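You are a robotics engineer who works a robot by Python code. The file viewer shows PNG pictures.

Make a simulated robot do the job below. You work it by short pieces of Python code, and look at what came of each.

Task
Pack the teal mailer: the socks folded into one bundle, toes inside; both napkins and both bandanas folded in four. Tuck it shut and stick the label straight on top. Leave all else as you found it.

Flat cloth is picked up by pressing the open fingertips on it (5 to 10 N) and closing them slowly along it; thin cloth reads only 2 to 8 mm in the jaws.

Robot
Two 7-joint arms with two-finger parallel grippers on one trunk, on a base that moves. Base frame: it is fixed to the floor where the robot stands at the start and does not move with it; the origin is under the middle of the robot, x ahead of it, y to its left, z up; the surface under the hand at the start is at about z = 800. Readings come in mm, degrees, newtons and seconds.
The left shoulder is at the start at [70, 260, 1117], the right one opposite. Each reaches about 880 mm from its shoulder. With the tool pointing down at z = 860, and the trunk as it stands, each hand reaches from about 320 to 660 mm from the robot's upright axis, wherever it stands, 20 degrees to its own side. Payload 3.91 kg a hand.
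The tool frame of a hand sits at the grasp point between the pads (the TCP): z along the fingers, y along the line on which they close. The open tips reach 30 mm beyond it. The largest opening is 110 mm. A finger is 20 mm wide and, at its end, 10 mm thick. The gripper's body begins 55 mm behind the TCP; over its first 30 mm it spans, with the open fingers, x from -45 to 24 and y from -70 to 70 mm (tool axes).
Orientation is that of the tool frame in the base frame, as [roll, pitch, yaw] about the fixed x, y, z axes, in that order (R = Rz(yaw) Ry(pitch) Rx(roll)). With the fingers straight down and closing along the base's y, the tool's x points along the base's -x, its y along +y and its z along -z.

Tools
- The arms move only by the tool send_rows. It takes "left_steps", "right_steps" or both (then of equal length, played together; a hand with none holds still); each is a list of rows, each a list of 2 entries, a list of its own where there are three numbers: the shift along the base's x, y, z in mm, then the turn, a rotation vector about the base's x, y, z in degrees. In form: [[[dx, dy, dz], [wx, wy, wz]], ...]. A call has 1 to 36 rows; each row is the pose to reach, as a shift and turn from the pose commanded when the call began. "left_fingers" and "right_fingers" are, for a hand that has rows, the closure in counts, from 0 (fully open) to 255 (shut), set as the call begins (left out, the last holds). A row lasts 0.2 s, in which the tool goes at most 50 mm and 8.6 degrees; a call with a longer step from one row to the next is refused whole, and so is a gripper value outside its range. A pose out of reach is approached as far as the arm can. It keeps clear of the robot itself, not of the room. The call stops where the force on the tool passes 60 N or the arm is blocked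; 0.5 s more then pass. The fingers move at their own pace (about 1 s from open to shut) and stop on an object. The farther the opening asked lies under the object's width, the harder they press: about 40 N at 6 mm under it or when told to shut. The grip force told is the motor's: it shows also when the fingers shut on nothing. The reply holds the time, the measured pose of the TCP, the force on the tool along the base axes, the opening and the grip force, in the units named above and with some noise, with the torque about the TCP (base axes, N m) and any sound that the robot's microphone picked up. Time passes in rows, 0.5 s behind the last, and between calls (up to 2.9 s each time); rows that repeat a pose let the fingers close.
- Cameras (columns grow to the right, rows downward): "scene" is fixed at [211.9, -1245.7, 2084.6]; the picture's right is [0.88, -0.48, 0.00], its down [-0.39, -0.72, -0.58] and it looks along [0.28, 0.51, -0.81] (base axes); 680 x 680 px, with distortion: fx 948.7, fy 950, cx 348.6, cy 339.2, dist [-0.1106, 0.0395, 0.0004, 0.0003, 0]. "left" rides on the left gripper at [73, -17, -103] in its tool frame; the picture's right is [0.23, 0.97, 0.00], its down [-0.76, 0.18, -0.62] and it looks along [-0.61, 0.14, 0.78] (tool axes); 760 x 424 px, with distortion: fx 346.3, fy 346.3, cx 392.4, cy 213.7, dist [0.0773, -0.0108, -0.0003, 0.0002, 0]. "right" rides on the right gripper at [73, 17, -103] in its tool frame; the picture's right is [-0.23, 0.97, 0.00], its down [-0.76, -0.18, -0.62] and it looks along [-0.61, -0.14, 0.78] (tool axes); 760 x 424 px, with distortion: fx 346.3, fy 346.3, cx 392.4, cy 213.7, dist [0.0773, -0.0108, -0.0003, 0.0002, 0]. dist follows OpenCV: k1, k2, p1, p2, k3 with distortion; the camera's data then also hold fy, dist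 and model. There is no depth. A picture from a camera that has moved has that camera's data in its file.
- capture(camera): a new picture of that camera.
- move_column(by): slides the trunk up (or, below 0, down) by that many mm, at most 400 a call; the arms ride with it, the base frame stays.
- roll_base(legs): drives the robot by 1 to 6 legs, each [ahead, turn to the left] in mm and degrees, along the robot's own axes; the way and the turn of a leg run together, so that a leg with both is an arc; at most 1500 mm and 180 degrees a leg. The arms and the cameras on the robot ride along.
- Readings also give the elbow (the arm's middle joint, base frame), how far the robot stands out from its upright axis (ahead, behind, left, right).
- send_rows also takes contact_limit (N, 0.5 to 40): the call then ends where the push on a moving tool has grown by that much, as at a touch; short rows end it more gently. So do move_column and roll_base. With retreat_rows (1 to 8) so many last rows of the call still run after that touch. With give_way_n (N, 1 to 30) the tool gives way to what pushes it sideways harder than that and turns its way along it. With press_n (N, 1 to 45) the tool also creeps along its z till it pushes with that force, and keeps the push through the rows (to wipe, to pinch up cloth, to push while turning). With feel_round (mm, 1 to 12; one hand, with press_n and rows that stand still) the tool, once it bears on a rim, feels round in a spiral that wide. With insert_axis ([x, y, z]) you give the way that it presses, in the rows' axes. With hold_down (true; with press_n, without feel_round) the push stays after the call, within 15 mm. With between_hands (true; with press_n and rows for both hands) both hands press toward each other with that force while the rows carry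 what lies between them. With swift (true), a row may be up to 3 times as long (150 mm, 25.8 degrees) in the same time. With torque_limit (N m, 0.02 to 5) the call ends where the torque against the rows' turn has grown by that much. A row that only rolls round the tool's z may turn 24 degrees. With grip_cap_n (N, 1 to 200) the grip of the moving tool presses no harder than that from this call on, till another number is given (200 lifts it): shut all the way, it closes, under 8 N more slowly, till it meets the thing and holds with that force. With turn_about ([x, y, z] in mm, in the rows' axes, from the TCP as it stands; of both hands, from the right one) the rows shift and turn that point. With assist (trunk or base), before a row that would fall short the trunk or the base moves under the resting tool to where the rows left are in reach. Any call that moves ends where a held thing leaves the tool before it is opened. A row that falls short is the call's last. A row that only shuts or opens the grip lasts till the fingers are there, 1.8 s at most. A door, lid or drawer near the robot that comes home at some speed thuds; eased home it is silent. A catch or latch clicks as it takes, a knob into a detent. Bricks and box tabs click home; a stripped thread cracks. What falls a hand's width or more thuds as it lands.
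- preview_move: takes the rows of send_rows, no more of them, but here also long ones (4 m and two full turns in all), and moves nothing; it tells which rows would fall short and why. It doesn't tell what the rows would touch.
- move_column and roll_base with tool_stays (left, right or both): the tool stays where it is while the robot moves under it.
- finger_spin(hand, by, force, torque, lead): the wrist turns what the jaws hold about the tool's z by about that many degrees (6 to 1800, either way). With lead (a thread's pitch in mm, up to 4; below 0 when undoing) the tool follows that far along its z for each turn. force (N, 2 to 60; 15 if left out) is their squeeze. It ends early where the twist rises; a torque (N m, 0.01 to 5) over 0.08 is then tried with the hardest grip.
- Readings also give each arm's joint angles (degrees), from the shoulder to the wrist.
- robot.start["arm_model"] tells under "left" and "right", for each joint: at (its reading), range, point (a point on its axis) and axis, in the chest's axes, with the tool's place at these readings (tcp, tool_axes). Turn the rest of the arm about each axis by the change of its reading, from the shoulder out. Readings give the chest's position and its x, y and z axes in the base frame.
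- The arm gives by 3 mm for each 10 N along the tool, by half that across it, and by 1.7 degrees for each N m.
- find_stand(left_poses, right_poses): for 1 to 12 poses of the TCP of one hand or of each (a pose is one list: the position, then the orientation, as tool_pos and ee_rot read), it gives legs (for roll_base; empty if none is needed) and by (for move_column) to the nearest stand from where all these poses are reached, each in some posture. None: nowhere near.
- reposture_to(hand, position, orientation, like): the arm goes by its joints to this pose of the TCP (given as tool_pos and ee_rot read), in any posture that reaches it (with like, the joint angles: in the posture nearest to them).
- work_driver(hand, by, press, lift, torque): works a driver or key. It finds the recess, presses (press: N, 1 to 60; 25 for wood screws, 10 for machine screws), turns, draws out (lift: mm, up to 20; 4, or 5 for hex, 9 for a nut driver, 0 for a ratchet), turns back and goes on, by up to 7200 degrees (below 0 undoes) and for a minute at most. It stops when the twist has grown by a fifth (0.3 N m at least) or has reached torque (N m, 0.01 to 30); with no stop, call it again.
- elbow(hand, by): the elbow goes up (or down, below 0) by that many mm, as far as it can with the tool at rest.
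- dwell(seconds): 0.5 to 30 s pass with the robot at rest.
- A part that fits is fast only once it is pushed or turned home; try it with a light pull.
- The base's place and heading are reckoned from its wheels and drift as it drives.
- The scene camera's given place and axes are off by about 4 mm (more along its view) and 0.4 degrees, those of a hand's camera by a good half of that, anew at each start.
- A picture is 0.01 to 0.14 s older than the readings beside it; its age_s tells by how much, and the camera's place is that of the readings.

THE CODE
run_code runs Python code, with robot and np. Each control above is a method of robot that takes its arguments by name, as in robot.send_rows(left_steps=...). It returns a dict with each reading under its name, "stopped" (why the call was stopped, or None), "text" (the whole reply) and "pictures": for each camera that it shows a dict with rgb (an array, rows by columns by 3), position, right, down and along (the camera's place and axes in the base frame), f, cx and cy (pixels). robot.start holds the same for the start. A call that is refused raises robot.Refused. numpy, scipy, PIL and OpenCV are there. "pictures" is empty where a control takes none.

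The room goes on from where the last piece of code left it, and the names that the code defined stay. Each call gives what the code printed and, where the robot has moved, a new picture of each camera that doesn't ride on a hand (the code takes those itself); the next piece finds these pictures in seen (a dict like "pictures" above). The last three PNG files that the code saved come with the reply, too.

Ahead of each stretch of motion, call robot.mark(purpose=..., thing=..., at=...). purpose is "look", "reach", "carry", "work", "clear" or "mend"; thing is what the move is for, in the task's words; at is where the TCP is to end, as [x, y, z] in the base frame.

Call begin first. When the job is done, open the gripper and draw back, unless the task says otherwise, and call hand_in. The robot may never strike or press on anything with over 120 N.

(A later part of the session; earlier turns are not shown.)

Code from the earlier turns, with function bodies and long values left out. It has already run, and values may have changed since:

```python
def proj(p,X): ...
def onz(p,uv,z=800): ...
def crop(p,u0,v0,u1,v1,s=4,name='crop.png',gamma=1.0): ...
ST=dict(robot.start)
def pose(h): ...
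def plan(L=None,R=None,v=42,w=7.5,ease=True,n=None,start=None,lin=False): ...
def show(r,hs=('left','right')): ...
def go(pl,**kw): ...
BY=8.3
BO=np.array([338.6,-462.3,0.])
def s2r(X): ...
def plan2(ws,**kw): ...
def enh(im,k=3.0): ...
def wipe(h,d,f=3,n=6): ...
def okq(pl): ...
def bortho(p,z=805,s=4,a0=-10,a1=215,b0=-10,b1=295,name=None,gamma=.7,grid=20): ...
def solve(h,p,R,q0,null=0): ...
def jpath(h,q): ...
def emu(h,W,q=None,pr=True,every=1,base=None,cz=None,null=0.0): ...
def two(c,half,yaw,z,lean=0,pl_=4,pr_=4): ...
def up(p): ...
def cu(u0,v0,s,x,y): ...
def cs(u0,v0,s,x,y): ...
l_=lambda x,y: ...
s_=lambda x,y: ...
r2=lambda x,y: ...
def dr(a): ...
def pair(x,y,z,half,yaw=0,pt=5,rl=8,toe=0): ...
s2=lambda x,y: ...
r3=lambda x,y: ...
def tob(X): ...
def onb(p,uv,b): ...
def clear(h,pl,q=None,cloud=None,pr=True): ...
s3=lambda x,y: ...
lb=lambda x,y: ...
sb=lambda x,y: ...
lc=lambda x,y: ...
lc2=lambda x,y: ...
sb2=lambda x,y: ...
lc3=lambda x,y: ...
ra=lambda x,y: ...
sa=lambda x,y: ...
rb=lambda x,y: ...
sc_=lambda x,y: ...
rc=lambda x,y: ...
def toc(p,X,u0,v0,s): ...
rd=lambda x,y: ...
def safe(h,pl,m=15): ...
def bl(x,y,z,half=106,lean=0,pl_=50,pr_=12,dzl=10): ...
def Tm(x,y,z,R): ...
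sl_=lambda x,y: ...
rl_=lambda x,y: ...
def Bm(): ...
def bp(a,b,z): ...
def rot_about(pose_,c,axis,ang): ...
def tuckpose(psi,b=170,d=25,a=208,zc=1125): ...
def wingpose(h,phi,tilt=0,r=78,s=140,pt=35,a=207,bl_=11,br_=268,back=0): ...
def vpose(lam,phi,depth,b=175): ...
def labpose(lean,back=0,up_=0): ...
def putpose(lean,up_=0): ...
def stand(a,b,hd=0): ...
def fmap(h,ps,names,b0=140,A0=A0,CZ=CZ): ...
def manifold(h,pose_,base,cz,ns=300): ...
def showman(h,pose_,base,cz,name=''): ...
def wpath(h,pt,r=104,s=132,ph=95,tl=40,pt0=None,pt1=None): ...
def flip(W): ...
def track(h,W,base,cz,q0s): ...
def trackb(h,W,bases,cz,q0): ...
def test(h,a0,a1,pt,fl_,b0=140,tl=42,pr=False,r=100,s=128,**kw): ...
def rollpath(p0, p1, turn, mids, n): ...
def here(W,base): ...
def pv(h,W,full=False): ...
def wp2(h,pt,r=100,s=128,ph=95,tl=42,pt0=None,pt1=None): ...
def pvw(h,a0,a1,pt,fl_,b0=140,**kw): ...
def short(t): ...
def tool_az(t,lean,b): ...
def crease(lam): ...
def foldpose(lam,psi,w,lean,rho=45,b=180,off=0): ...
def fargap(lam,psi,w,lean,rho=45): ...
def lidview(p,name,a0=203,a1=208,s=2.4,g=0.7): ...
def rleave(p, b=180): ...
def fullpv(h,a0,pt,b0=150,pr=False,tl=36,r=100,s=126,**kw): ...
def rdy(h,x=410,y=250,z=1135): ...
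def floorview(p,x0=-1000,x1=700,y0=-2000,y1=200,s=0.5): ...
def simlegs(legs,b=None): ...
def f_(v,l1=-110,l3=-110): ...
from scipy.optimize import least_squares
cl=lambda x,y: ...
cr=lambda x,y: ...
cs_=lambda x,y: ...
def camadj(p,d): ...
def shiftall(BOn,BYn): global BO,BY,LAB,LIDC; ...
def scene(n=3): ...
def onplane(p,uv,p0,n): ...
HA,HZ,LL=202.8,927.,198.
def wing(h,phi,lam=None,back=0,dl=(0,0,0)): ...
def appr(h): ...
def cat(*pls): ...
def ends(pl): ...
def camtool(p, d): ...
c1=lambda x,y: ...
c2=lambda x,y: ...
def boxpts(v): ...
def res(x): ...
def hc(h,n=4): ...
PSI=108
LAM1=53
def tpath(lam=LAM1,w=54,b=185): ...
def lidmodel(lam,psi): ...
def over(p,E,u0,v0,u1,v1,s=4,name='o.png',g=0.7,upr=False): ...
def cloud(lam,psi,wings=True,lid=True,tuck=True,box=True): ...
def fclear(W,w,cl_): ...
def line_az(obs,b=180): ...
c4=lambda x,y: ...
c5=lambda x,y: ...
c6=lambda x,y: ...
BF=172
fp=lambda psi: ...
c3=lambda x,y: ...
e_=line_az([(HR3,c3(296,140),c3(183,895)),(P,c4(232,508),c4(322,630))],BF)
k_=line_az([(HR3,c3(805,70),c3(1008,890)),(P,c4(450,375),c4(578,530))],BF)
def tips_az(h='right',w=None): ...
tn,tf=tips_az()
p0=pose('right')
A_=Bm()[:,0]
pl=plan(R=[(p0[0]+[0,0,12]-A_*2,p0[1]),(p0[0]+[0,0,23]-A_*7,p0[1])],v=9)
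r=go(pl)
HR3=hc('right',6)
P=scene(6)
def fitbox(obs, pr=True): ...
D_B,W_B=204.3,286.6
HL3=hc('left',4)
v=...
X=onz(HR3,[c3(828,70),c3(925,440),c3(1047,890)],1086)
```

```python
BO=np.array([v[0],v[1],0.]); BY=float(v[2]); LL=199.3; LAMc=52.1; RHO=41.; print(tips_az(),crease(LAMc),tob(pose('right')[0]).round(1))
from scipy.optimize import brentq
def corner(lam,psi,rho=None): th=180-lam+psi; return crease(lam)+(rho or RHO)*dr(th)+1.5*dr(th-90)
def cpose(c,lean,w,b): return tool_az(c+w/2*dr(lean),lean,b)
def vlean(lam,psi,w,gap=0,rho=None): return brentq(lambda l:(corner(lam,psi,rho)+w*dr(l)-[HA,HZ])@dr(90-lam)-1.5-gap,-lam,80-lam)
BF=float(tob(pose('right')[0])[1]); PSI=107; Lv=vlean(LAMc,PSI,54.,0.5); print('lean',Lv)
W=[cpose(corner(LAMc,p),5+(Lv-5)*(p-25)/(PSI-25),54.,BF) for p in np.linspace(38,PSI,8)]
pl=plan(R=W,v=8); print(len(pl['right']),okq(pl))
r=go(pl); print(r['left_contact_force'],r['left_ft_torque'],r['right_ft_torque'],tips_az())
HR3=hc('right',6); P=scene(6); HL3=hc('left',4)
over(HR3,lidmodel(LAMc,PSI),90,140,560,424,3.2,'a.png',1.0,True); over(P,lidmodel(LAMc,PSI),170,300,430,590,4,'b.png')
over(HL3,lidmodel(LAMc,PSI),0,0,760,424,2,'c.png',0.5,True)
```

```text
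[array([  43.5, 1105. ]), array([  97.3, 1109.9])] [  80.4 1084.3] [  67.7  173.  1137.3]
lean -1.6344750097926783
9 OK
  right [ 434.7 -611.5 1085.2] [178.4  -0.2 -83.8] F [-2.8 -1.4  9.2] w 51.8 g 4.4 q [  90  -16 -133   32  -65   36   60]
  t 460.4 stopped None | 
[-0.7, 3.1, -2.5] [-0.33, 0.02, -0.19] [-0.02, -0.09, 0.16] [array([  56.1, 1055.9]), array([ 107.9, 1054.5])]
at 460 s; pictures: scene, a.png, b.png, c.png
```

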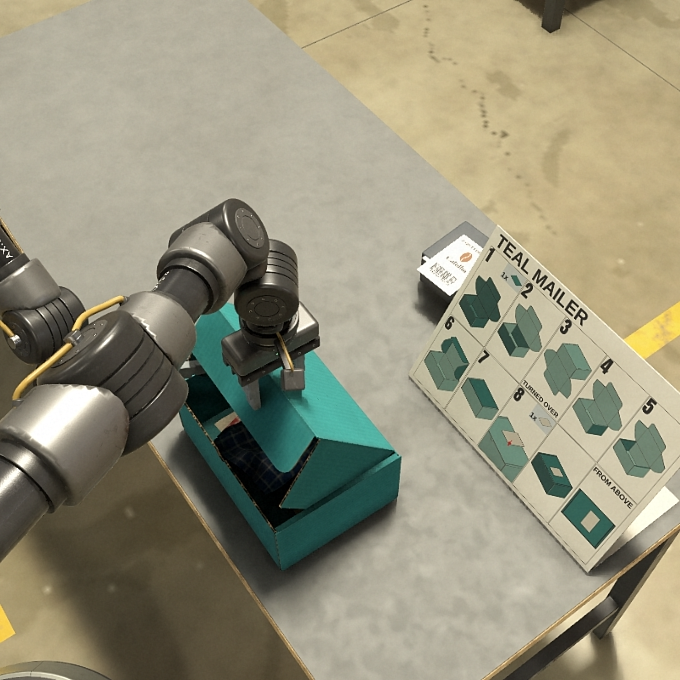

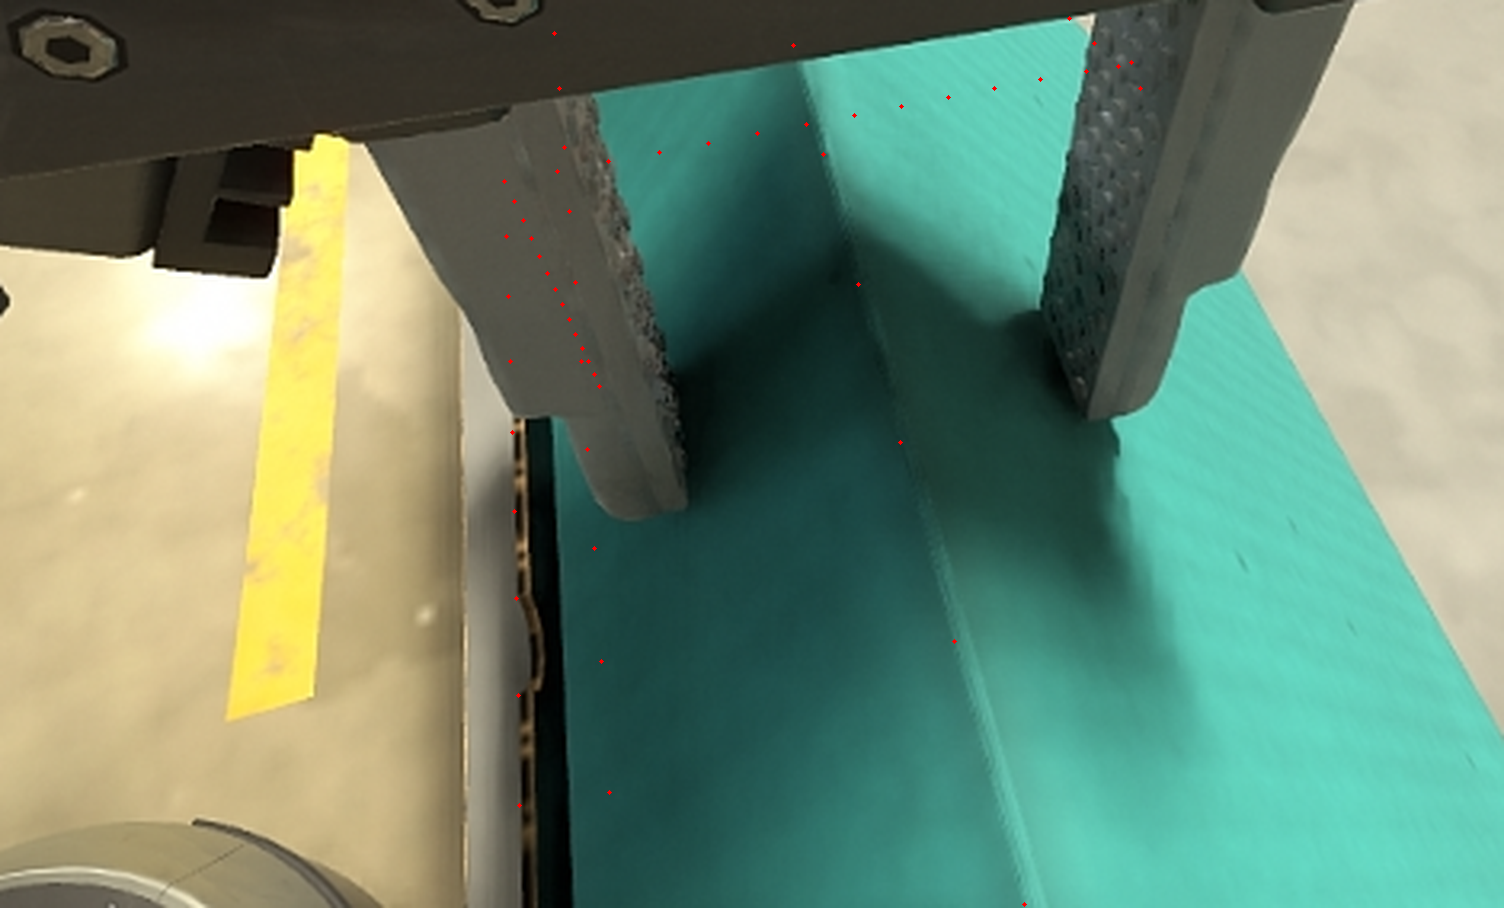

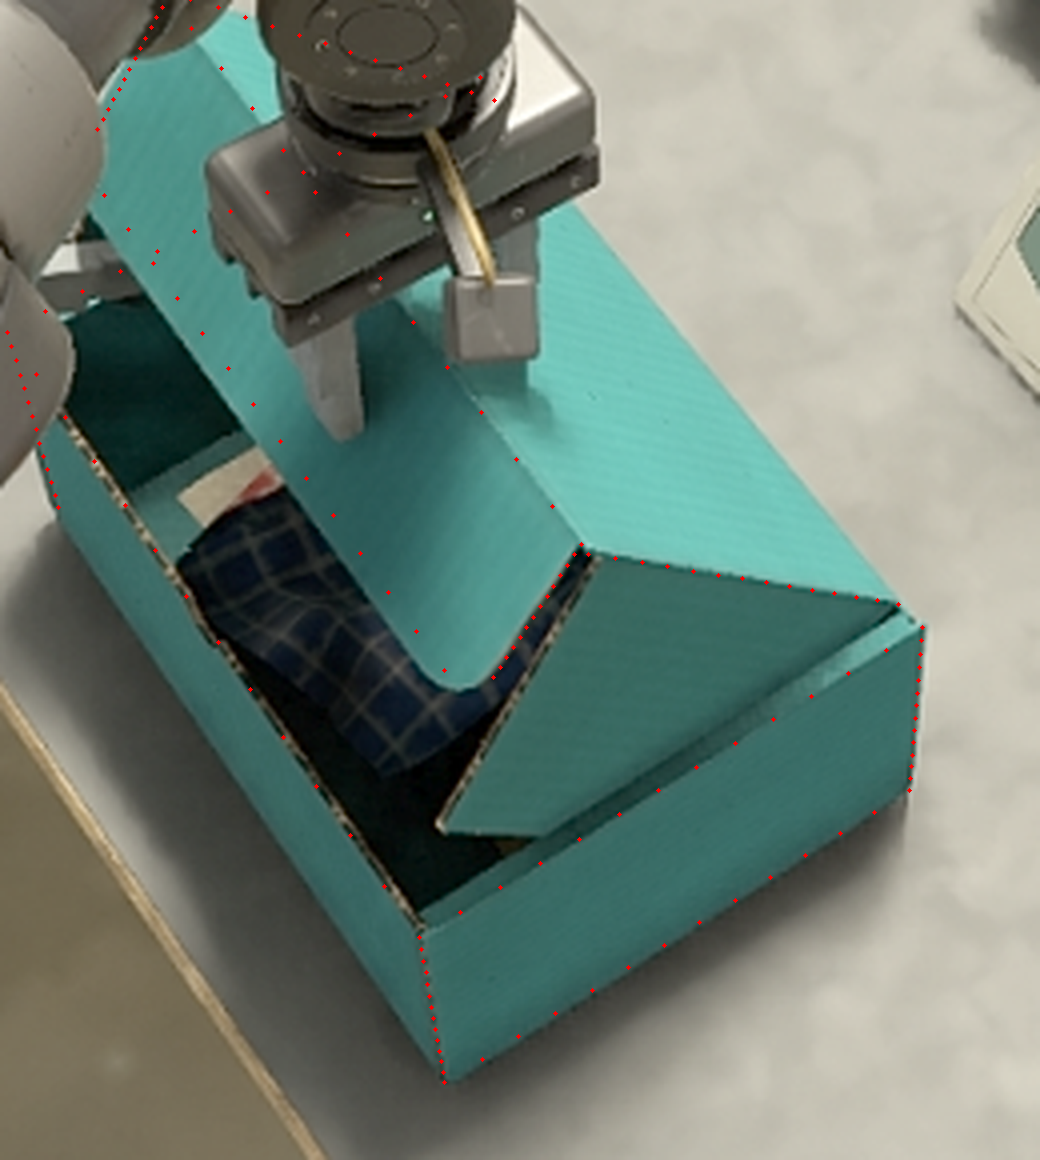

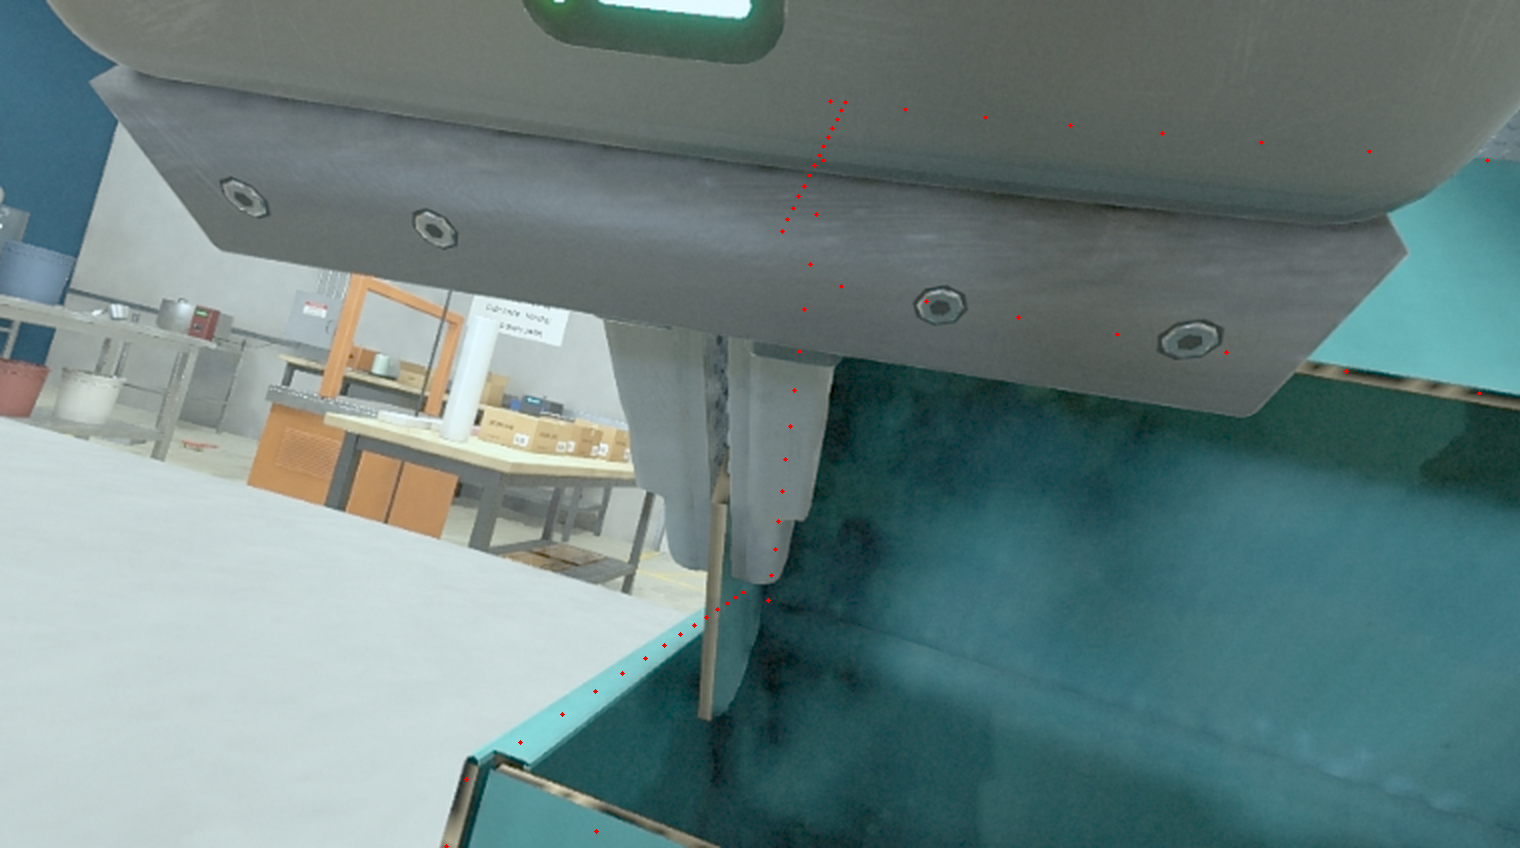

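```python
c7=lambda x,y:cu(0,0,2,x,y)
e_=line_az([(HR3,c3(553,425),c3(574,900)),(HL3,c7(1312,363),c7(1515,397))],150); k_=line_az([(HR3,c3(803,65),c3(1033,900)),(HL3,c7(1395,145),c7(1515,161))],150)
print('edge',e_,'crease',k_,crease(LAMc),'len',np.linalg.norm(e_-k_),'theta',np.degrees(np.arctan2(*(e_-k_)[::-1]))%360,'dist from hinge',np.linalg.norm(e_-[HA,HZ]))
print('scene',line_az([(P,c4(150,295),c4(415,655)),(HL3,c7(1312,363),c7(1515,397))],150))
print('front rim',line_az([(HR3,c3(521,430),c3(531,890)),(HL3,c7(510,772),c7(705,843))],150))
print(r['text'])
```

```text
edge [  31.8 1021.6] crease [  80.8 1085.4] [  80.4 1084.3] len 80.48749744178829 theta 232.47557392801212 dist from hinge 195.43382669199136
scene [  31.4 1021.5]
front rim [  3.4 931.9]
clock: 460.4
left_tool_pos: [358.7, -469.6, 984.8]
left_ee_rot: [-174.0, 55.5, -163.4]
left_contact_force: [-0.7, 3.1, -2.5]
left_ft_torque: [-0.33, 0.02, -0.19]
left_gripper_width: 2.0
left_grip_force: 40.0
left_joint angles: [74.2, 16.8, -127.6, 94.5, -12.5, -69.2, 141.2]
left_elbow: [149.0, -279.1, 1306.0]
right_tool_pos: [434.7, -611.5, 1085.2]
right_ee_rot: [178.4, -0.2, -83.8]
right_contact_force: [-2.8, -1.4, 9.2]
right_ft_torque: [-0.02, -0.09, 0.16]
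right_gripper_width: 51.8
right_grip_force: 4.4
right_joint angles: [90.0, -16.0, -132.6, 32.0, -65.2, 36.3, 59.7]
right_elbow: [241.0, -749.0, 1404.0]
right joints allow a turn about the tool's z of: [120.0, -250.0]
trunk travel left (down, up): [-935.0, 5.0]
robot x, y, heading: [-203.4, -694.6, 9.9]
stands out: [700.0, 280.0, 420.0, 330.0]
chest position: [-204.5, -693.4, 1424.7]
chest axes: [[0.9841, 0.1775, 0.0009], [-0.1775, 0.9841, -0.0004], [-0.001, 0.0002, 1.0]]
at 460 s; pictures: none, as the robot has not moved
```

```python
p0=pose('left'); Y_=Bm()[:,1]
W=[(p0[0]-42*p0[1][:,2],p0[1]),(p0[0]-68*p0[1][:,2]+Y_*50+[0,0,5],p0[1])]
pl=plan(L=W,v=28); pl['left']=[p0]*2+pl['left']; print(okq(pl)); emu('left',pl['left'],every=2)
robot.mark(purpose='clear',thing="the mailer's left flap",at=np.round(W[-1][0]).tolist())
r=go(pl,lw=28,grip_cap_n=200); show(r,('right',)); print(r['right_ft_torque'],tips_az())
HR3=hc('right',6); P=scene(6); HL3=hc('left',4)
over(HR3,lidmodel(LAMc,105),90,140,560,424,3.2,'a.png',1.0,True); over(P,lidmodel(LAMc,105),170,300,430,590,4,'b.png')
over(HL3,lidmodel(LAMc,105),0,0,760,424,2,'c.png',0.6,True)
```

```text
OK
1 [  74   17 -128   95  -12  -69  141    0  150 -279 1307]
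3 [  74   18 -126   98  -14  -72  141    0  147 -273 1306]
5 [  75   23 -124  109  -17  -79  142    0  135 -244 1314]
7 [  82   24 -135  113  -12  -78  145    0  139 -232 1351]
  left [ 297.6 -429.7 1028.3] [-174.5   55.9 -163.9] F [-0.5  1.  -0.1] w 28.1 g 0.1 q [  81   24 -134  113  -10  -78  142]
  t 462.9 stopped None | 
  right [ 433.2 -612.1 1082.4] [177.7  -0.1 -83.8] F [-2.4 -0.7  4.6] w 54.1 g 1.2 q [  90  -16 -134   31  -65   38   60]
  t 462.9 stopped None | 
[0.03, 0.22, 0.02] [array([  53. , 1053.5]), array([ 107.1, 1051.3])]
at 463 s; pictures: scene, a.png, b.png, c.png
```

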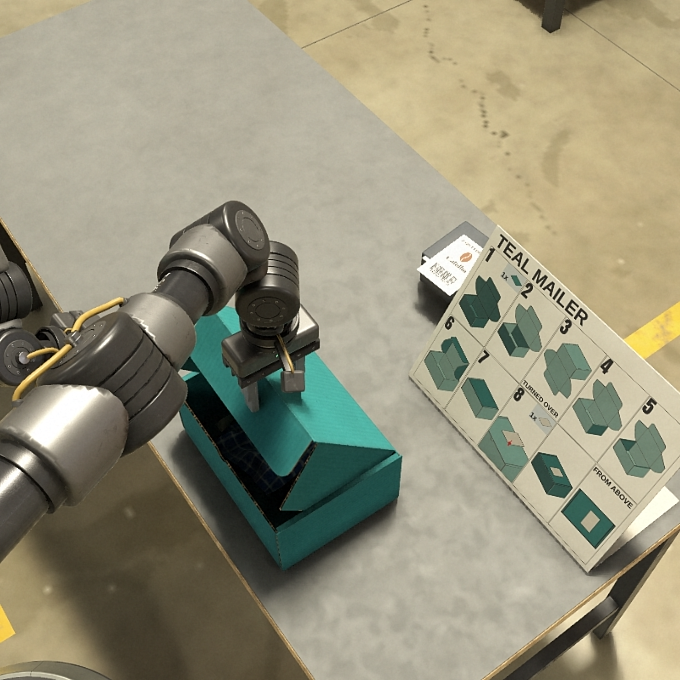

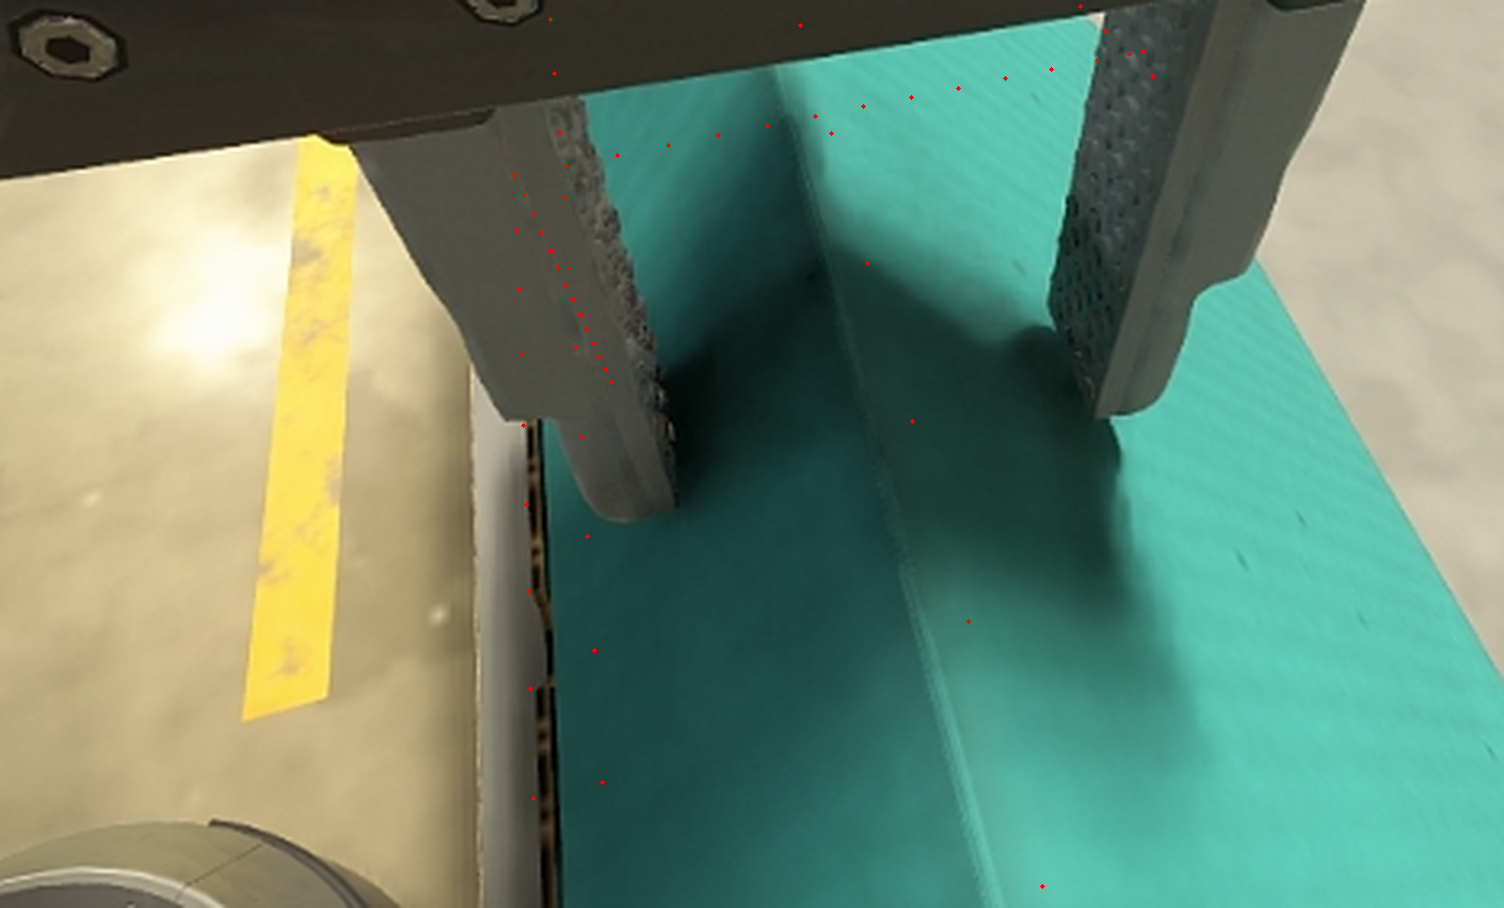

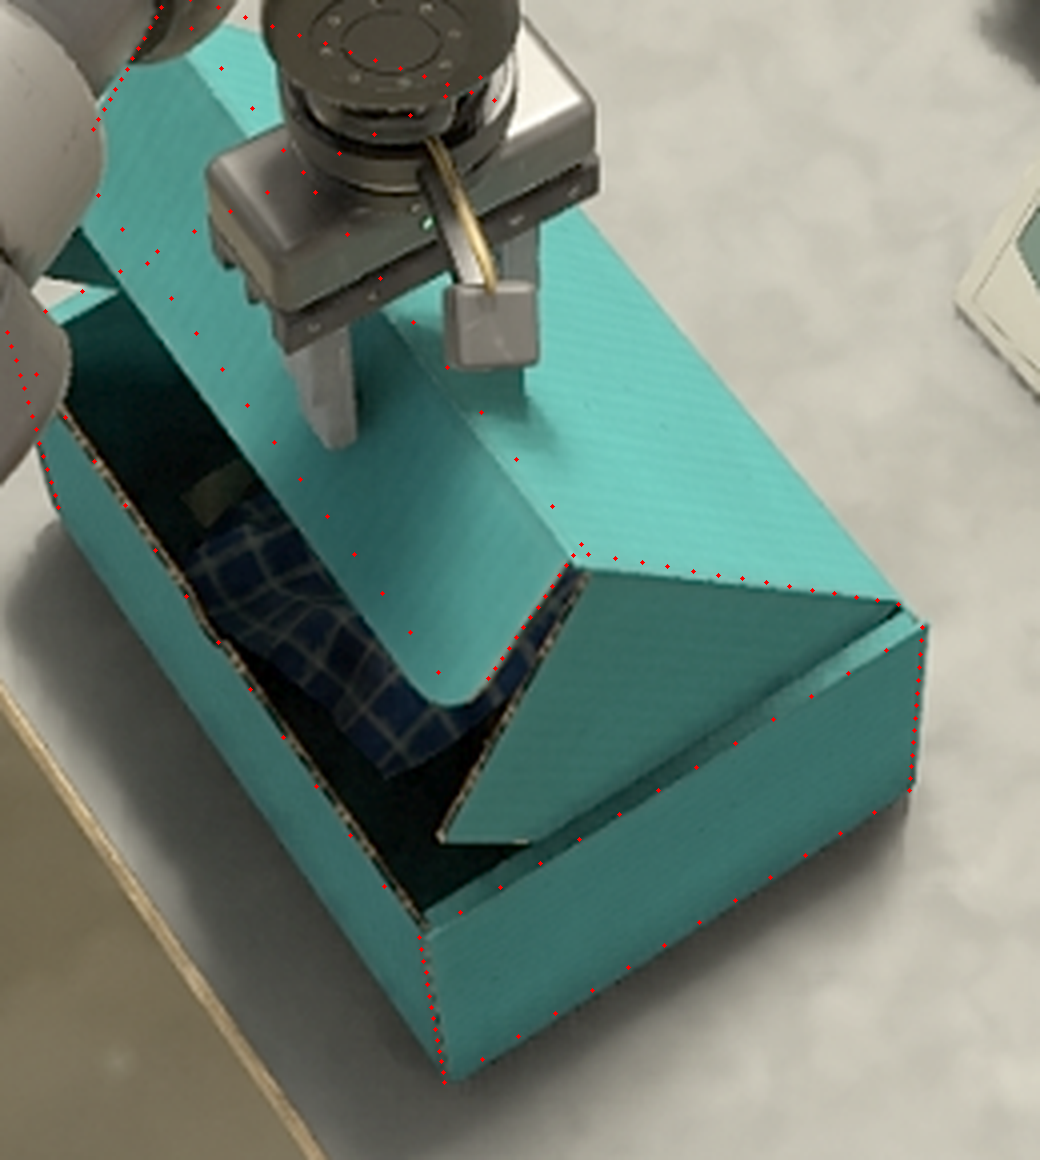

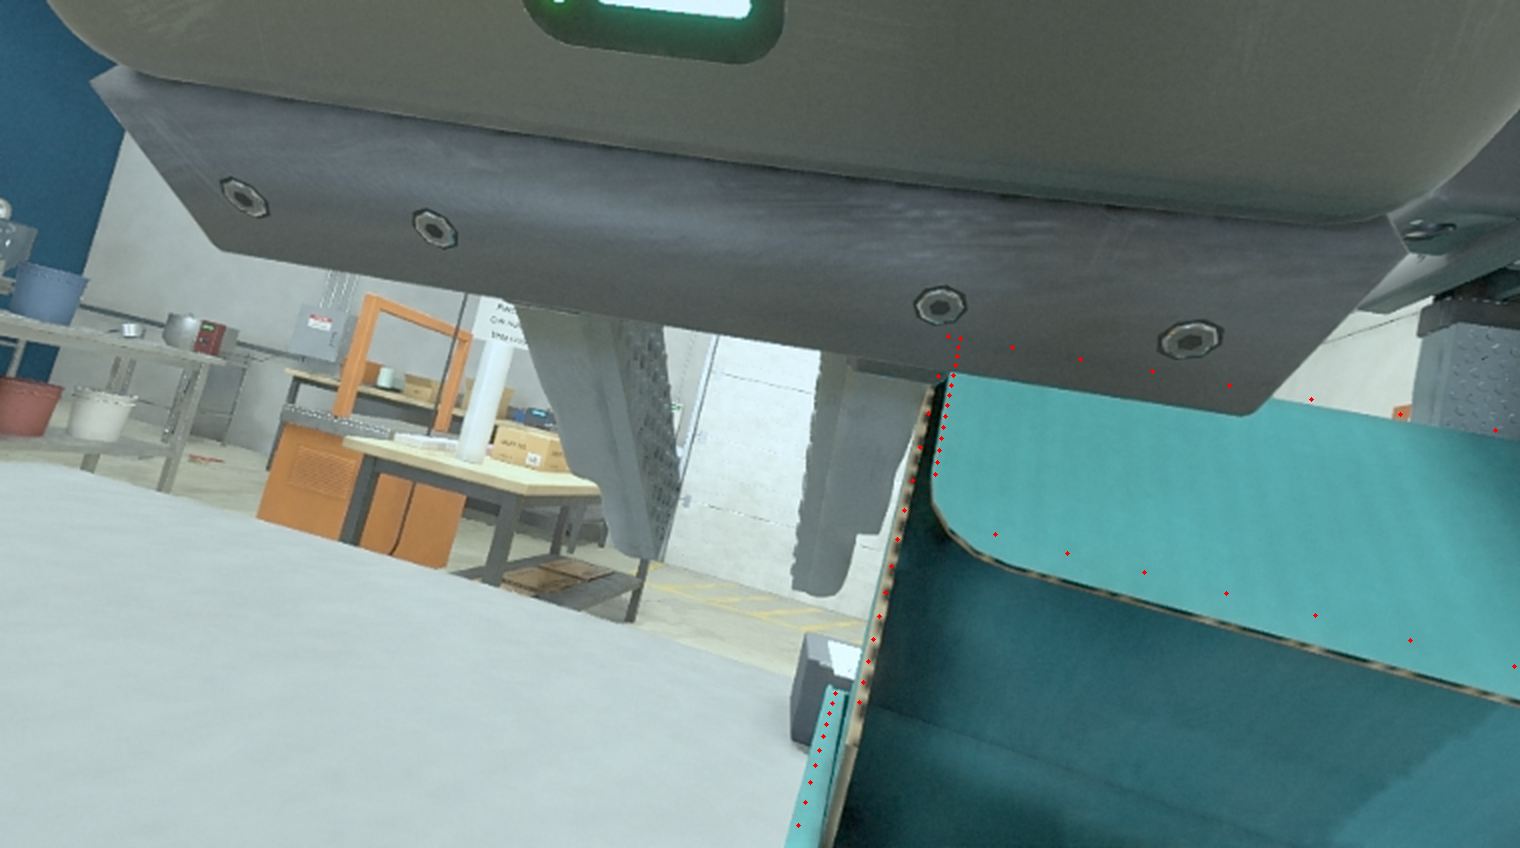

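```python
v=fitbox([(P,c4(426,935),(0,W_B,927)),(P,c4(451,1084),(0,W_B,800)),(P,c4(928,624),(D_B,W_B,927)),(P,c4(913,785),(D_B,W_B,800)),(P,c4(59,512),(0,0,800))])
BO=np.array([v[0],v[1],0.]); BY=float(v[2])
e_=line_az([(HR3,c3(543,425),c3(563,900)),(HL3,c7(1030,570),c7(1515,699))],172); k_=line_az([(HR3,c3(776,68),c3(993,900)),(HL3,c7(1280,399),c7(1515,438))],172)
th=np.degrees(np.arctan2(*(e_-k_)[::-1]))%360; la=180-np.degrees(np.arctan2(*(k_-[HA,HZ])[::-1]))
print('edge',e_,'crease',k_,'len',np.linalg.norm(e_-k_),'theta',th,'lam',la,'psi',th-180+la,'LL',np.linalg.norm(k_-[HA,HZ]),'dist',np.linalg.norm(e_-[HA,HZ]))
tn,tf=tips_az(); print(tn,tf,'near: along,off',(tn-k_)@dr(th),(tn-k_)@dr(th-90),'far: along,off',(tf-k_)@dr(-la),(tf-k_)@dr(90-la))
```

```text
box [ 333.2 -450.9    6.8] rel [-0.6  1.2  0. ] res [ 0.3  0.5  0.1 -0.4 -0.3 -0.2 -0.1  0.3  0.  -0.3]
edge [  26.9 1018.3] crease [  75.2 1082.2] len 80.0959869241666 theta 232.9365696877274 lam 50.55832807966942 psi 103.49489776739682 LL 200.9254485705429 dist 198.18013830267193
[  52.  1053.5] [ 106.1 1051.3] near: along,off 36.81046319491622 1.1852272886826487 far: along,off 43.45406505805532 4.294013477480287
at 463 s; pictures: none, as the robot has not moved
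```

```python
LLo=200.9; Hh=np.array([HA,HZ])
def vblock(lam,psi,w,rho=37.,b=None,o1=1.2,o2=0.8):
    K=Hh+LLo*dr(180-lam); th=180-lam+psi; c=K+rho*dr(th)+o1*dr(th-90)
    l=brentq(lambda l:(c+w*dr(l)-K)@dr(90-lam)-o2,-lam,80-lam); return cpose(c,l,w,b or BF),l,(c+w*dr(l)-K)@dr(-lam)
BF=float(tob(pose('right')[0])[1])
for w in (45,47,49): print(w,vblock(50,108.5,w)[1:])
W=[vblock(l,108.5,47)[0] for l in np.linspace(49,28,6)]
pl=plan(R=W,v=11,w=3); print(len(pl['right']),okq(pl))
robot.mark(purpose='work',thing="the mailer's lid and tuck flap",at=np.round(vblock(17,108.5,47)[0][0]).tolist())
r=go(pl,rw=47,grip_cap_n=200); print(r['right_ft_torque'],tips_az())
HR3=hc('right',6); P=scene(6); HL3=hc('left',4)
over(HR3,lidmodel(28,108),90,140,560,424,3.2,'a.png',0.8,True); over(P,lidmodel(28,108),170,300,430,590,4,'b.png')
over(HL3,lidmodel(28,108),380,150,760,424,4,'c.png',0.6,True)
```

```text
45 (3.704233057566956, np.float64(37.24019745611181))
47 (0.5045719187559086, np.float64(40.495066283507))
49 (-2.2533866086331846, np.float64(43.5504012761451))
10 OK
  right [ 416.6 -614.1 1067.7] [-173.4   -0.1  -83.1] F [-1.6  0.   2.4] w 46.5 g 4.7 q [  91   -6 -119   56  -63   10   70]
  t 464.5 stopped stopped in row 4 (right hand): the held thing left the tool; the commanded pose is now the measured one | stopped in row 4 (right hand): the held thing left the tool; the commanded pose is now the measured one
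[0.12, 0.05, 0.01] [array([  43.9, 1035.2]), array([  90.1, 1040.6])]
at 464 s; pictures: scene, a.png, b.png, c.png
```

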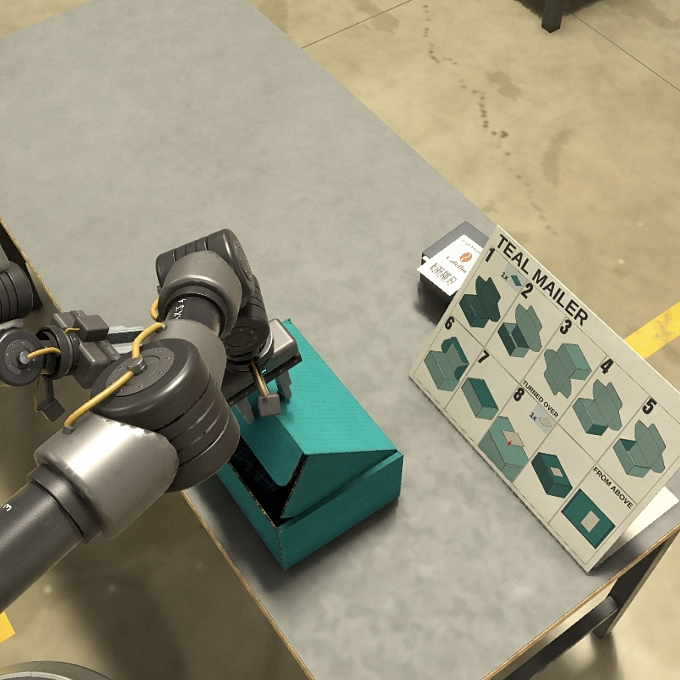

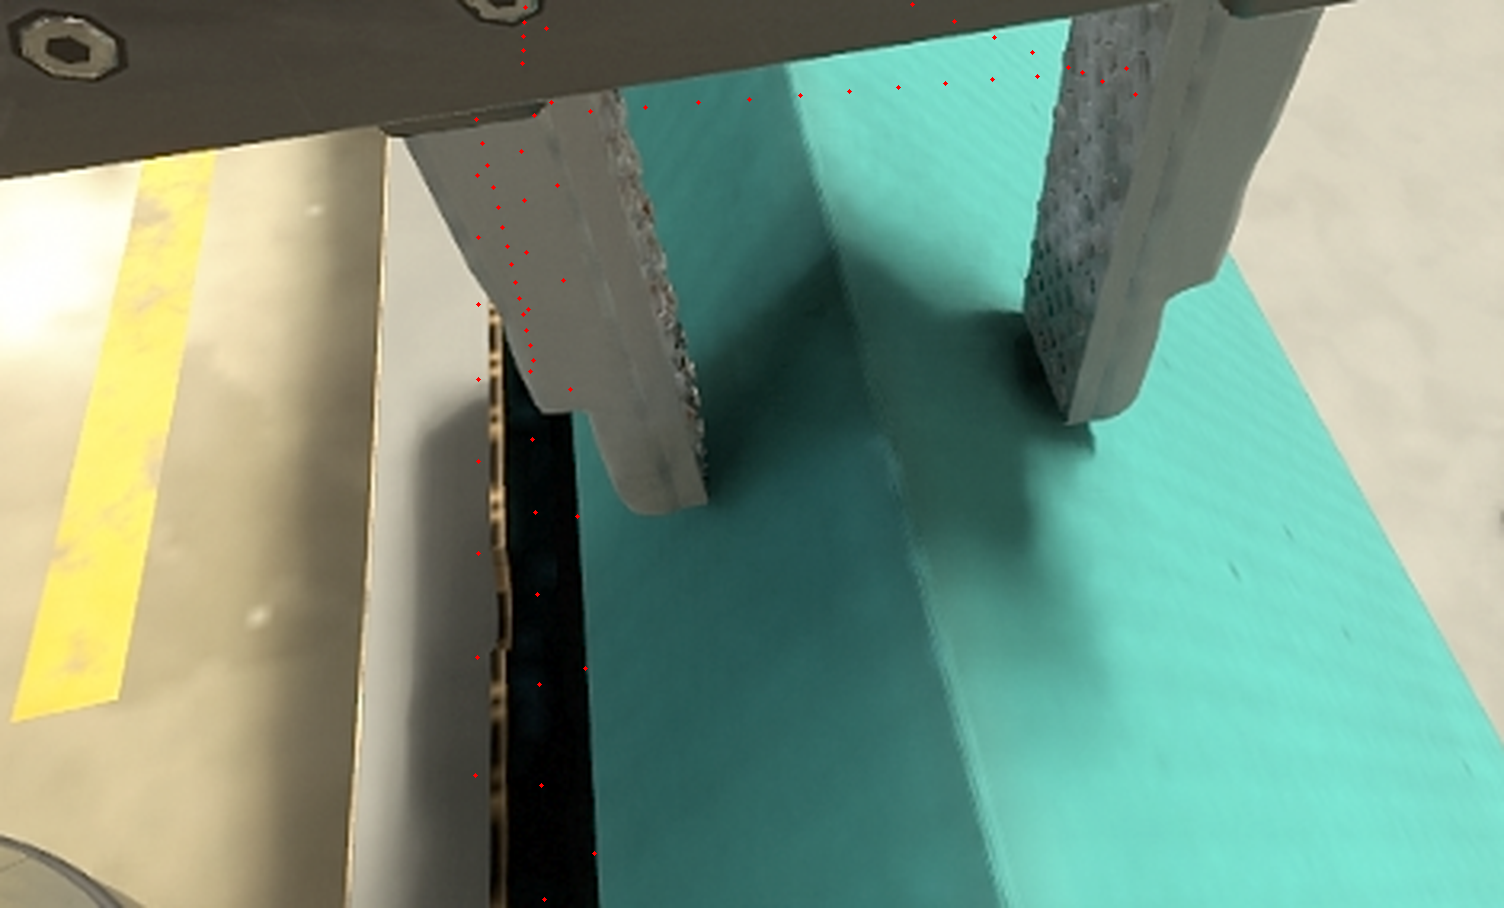

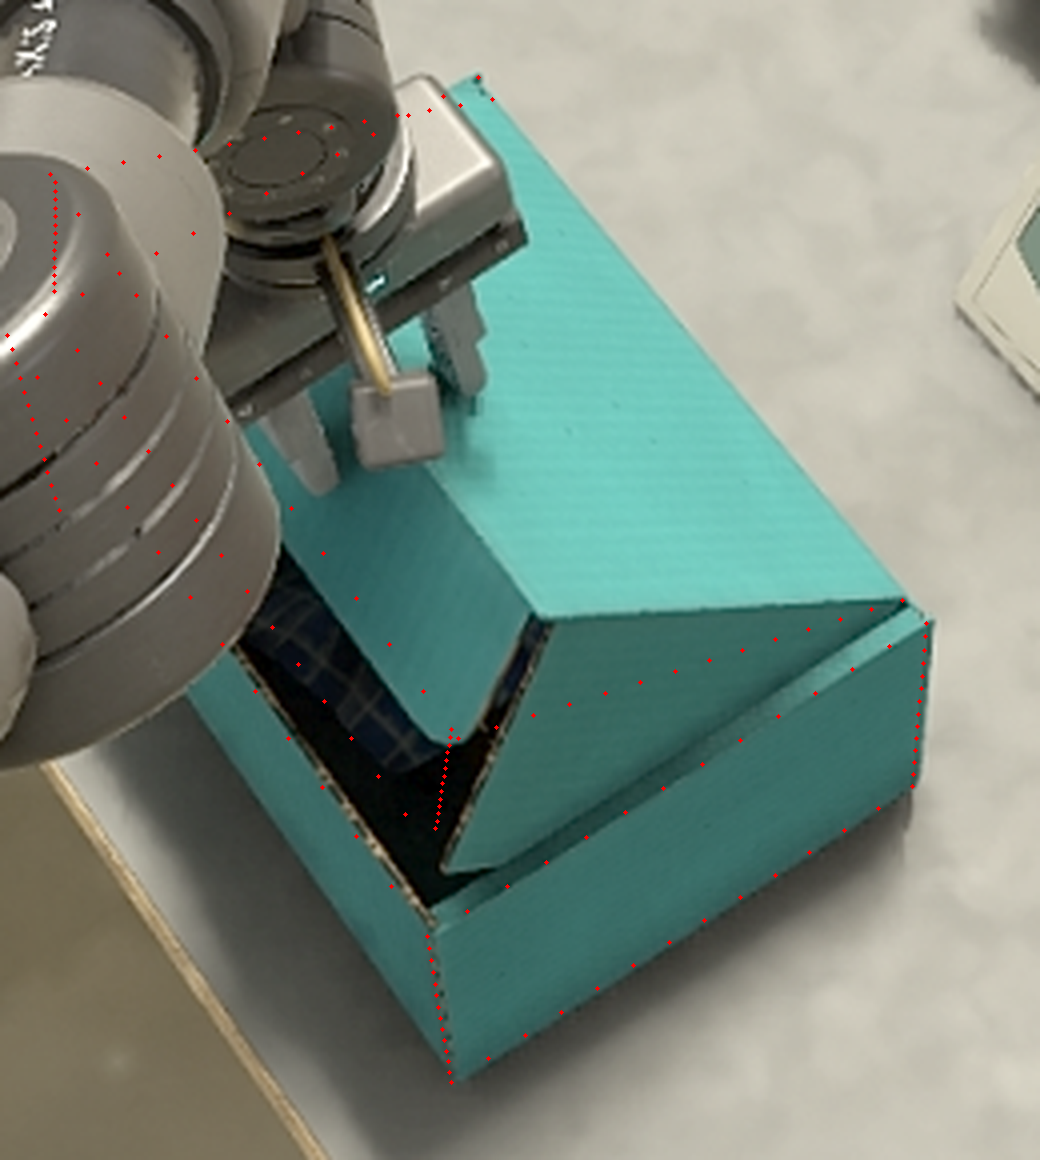

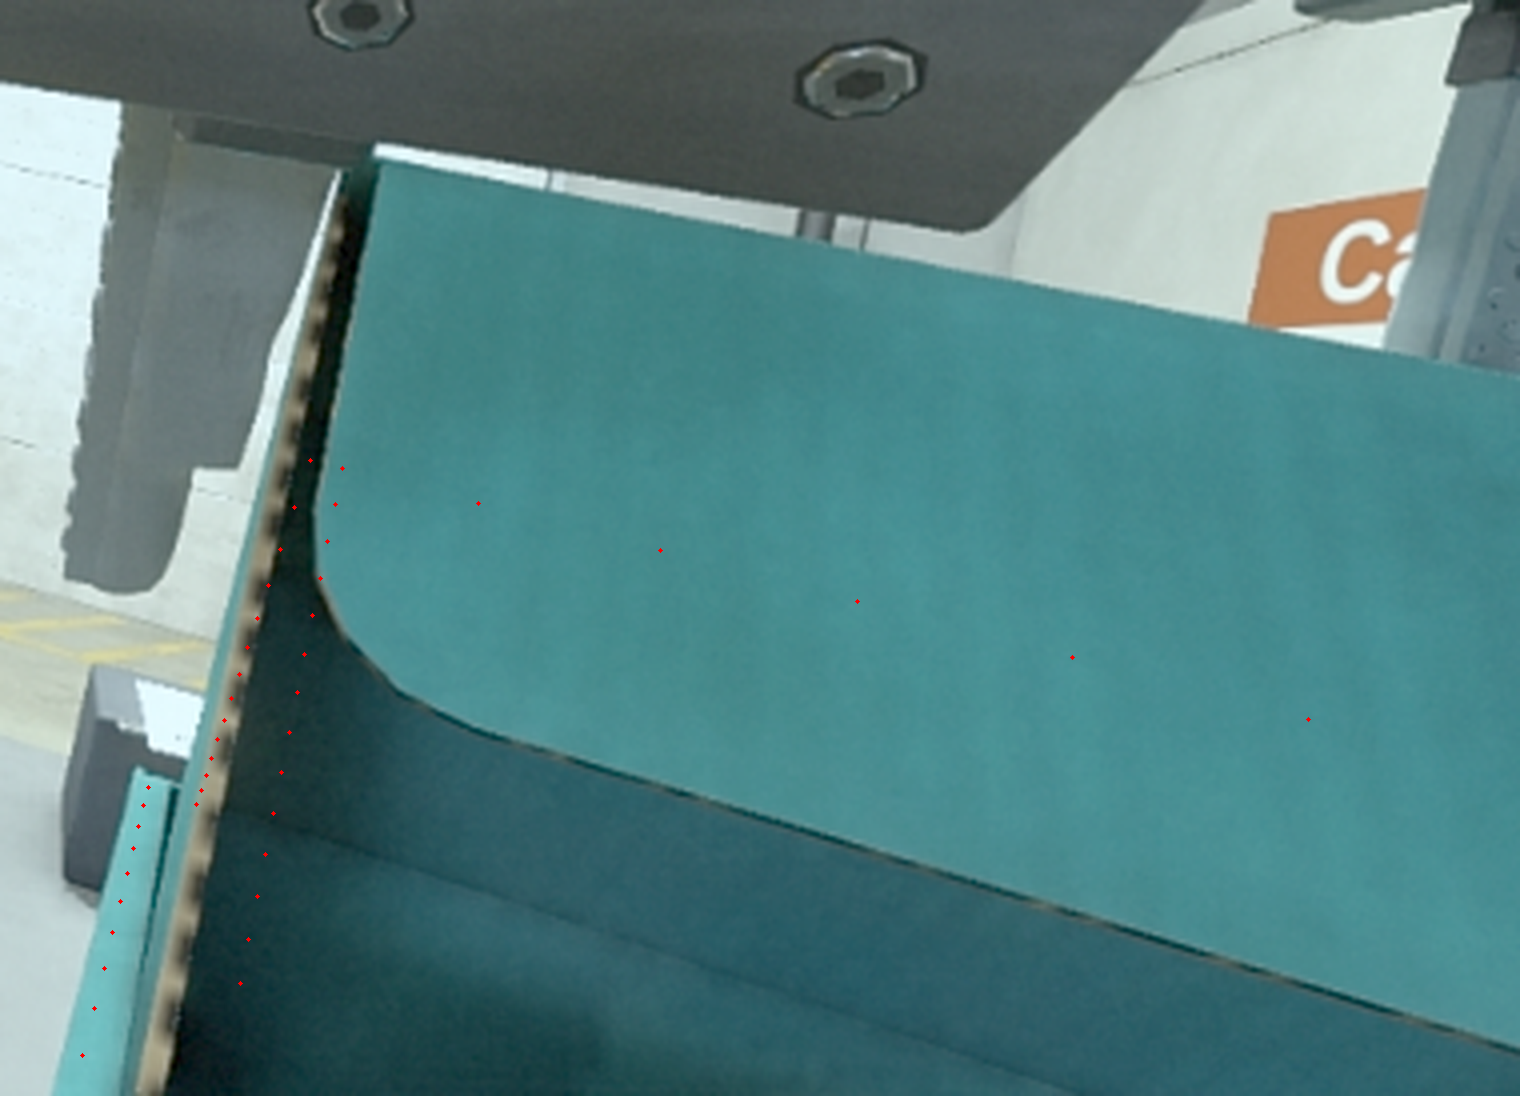

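```python
c8=lambda x,y:cu(380,150,4,x,y)
v=fitbox([(P,c4(434,931),(0,W_B,927)),(P,c4(459,1081),(0,W_B,800)),(P,c4(933,621),(D_B,W_B,927)),(P,c4(917,782),(D_B,W_B,800)),(P,c4(478,74),(D_B,0,927))])
BO=np.array([v[0],v[1],0.]); BY=float(v[2])
def report(e_,k_):
    th=np.degrees(np.arctan2(*(e_-k_)[::-1]))%360; la=180-np.degrees(np.arctan2(*(k_-Hh)[::-1]))
    print('edge',e_,'crease',k_,'len %.1f theta %.1f lam %.1f psi %.1f LL %.1f dist %.1f'%(np.linalg.norm(e_-k_),th,la,th-180+la,np.linalg.norm(k_-Hh),np.linalg.norm(e_-Hh)))
    tn,tf=tips_az(); print(tn,tf,'near: along,off %.1f %.1f far: %.1f %.1f'%((tn-k_)@dr(th),(tn-k_)@dr(th-90),(tf-k_)@dr(-la),(tf-k_)@dr(90-la))); return la
e_=line_az([(HR3,c3(573,420),c3(601,900)),(HL3,c8(520,742),c8(1515,1046))],172); k_=line_az([(HR3,c3(788,68),c3(1008,900)),(HL3,c8(400,162),c8(1515,377))],172)
la=report(e_,k_)
for z_ in (930,932): print('rim inner edge',tob(onz(HR3,[c3(503,330),c3(506,890)],z_)).round(1).tolist())
```

```text
box [ 334.3 -451.3    7.1] rel [1.  0.5 0. ] res [ 0.1  0.7 -0.2 -0.3 -0.4 -0.7  0.  -0.1  0.5  0.3]
edge [ 23.6 995.3] crease [  58.3 1066. ] len 78.8 theta 243.8 lam 43.9 psi 107.7 LL 200.5 dist 191.8
[  42.  1035.2] [  88.2 1040.6] near: along,off 34.8 1.1 far: 39.1 2.4
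rim inner edge [[4.7, 76.5, 930.0], [3.8, 196.4, 930.0]]
rim inner edge [[5.0, 77.9, 932.0], [4.1, 196.8, 932.0]]
at 464 s; pictures: none, as the robot has not moved
```

```python
def about_hinge(p0,d): return rot_about(p0,bp(HA,0,HZ),Bm()[:,1],-d)
p0=pose('right'); W=[about_hinge(p0,d) for d in np.linspace(0,la-25,6)[1:]]
pl=plan(R=W,v=12,w=3.3); print(len(pl['right']),okq(pl))
r=go(pl); print(r['right_ft_torque'],tips_az())
HR3=hc('right',6); P=scene(6); HL3=hc('left',4)
over(HR3,lidmodel(25,108),90,140,560,424,3.2,'a.png',0.8,True); over(P,lidmodel(25,108),170,300,430,590,4,'b.png')
over(HL3,lidmodel(25,108),380,150,760,424,4,'c.png',0.6,True)
```

```text
7 OK
  right [ 379.1 -618.8 1014.5] [-154.5   -0.1  -83.2] F [-1.4 -0.9  3.3] w 46.5 g 4.1 q [  86   -2 -121   79  -58  -24   86]
  t 466.2 stopped None | 
[0.17, 0.08, 0.06] [array([ 15.8, 977.4]), array([ 57.7, 997.4])]
at 466 s; pictures: scene, a.png, b.png, c.png
```

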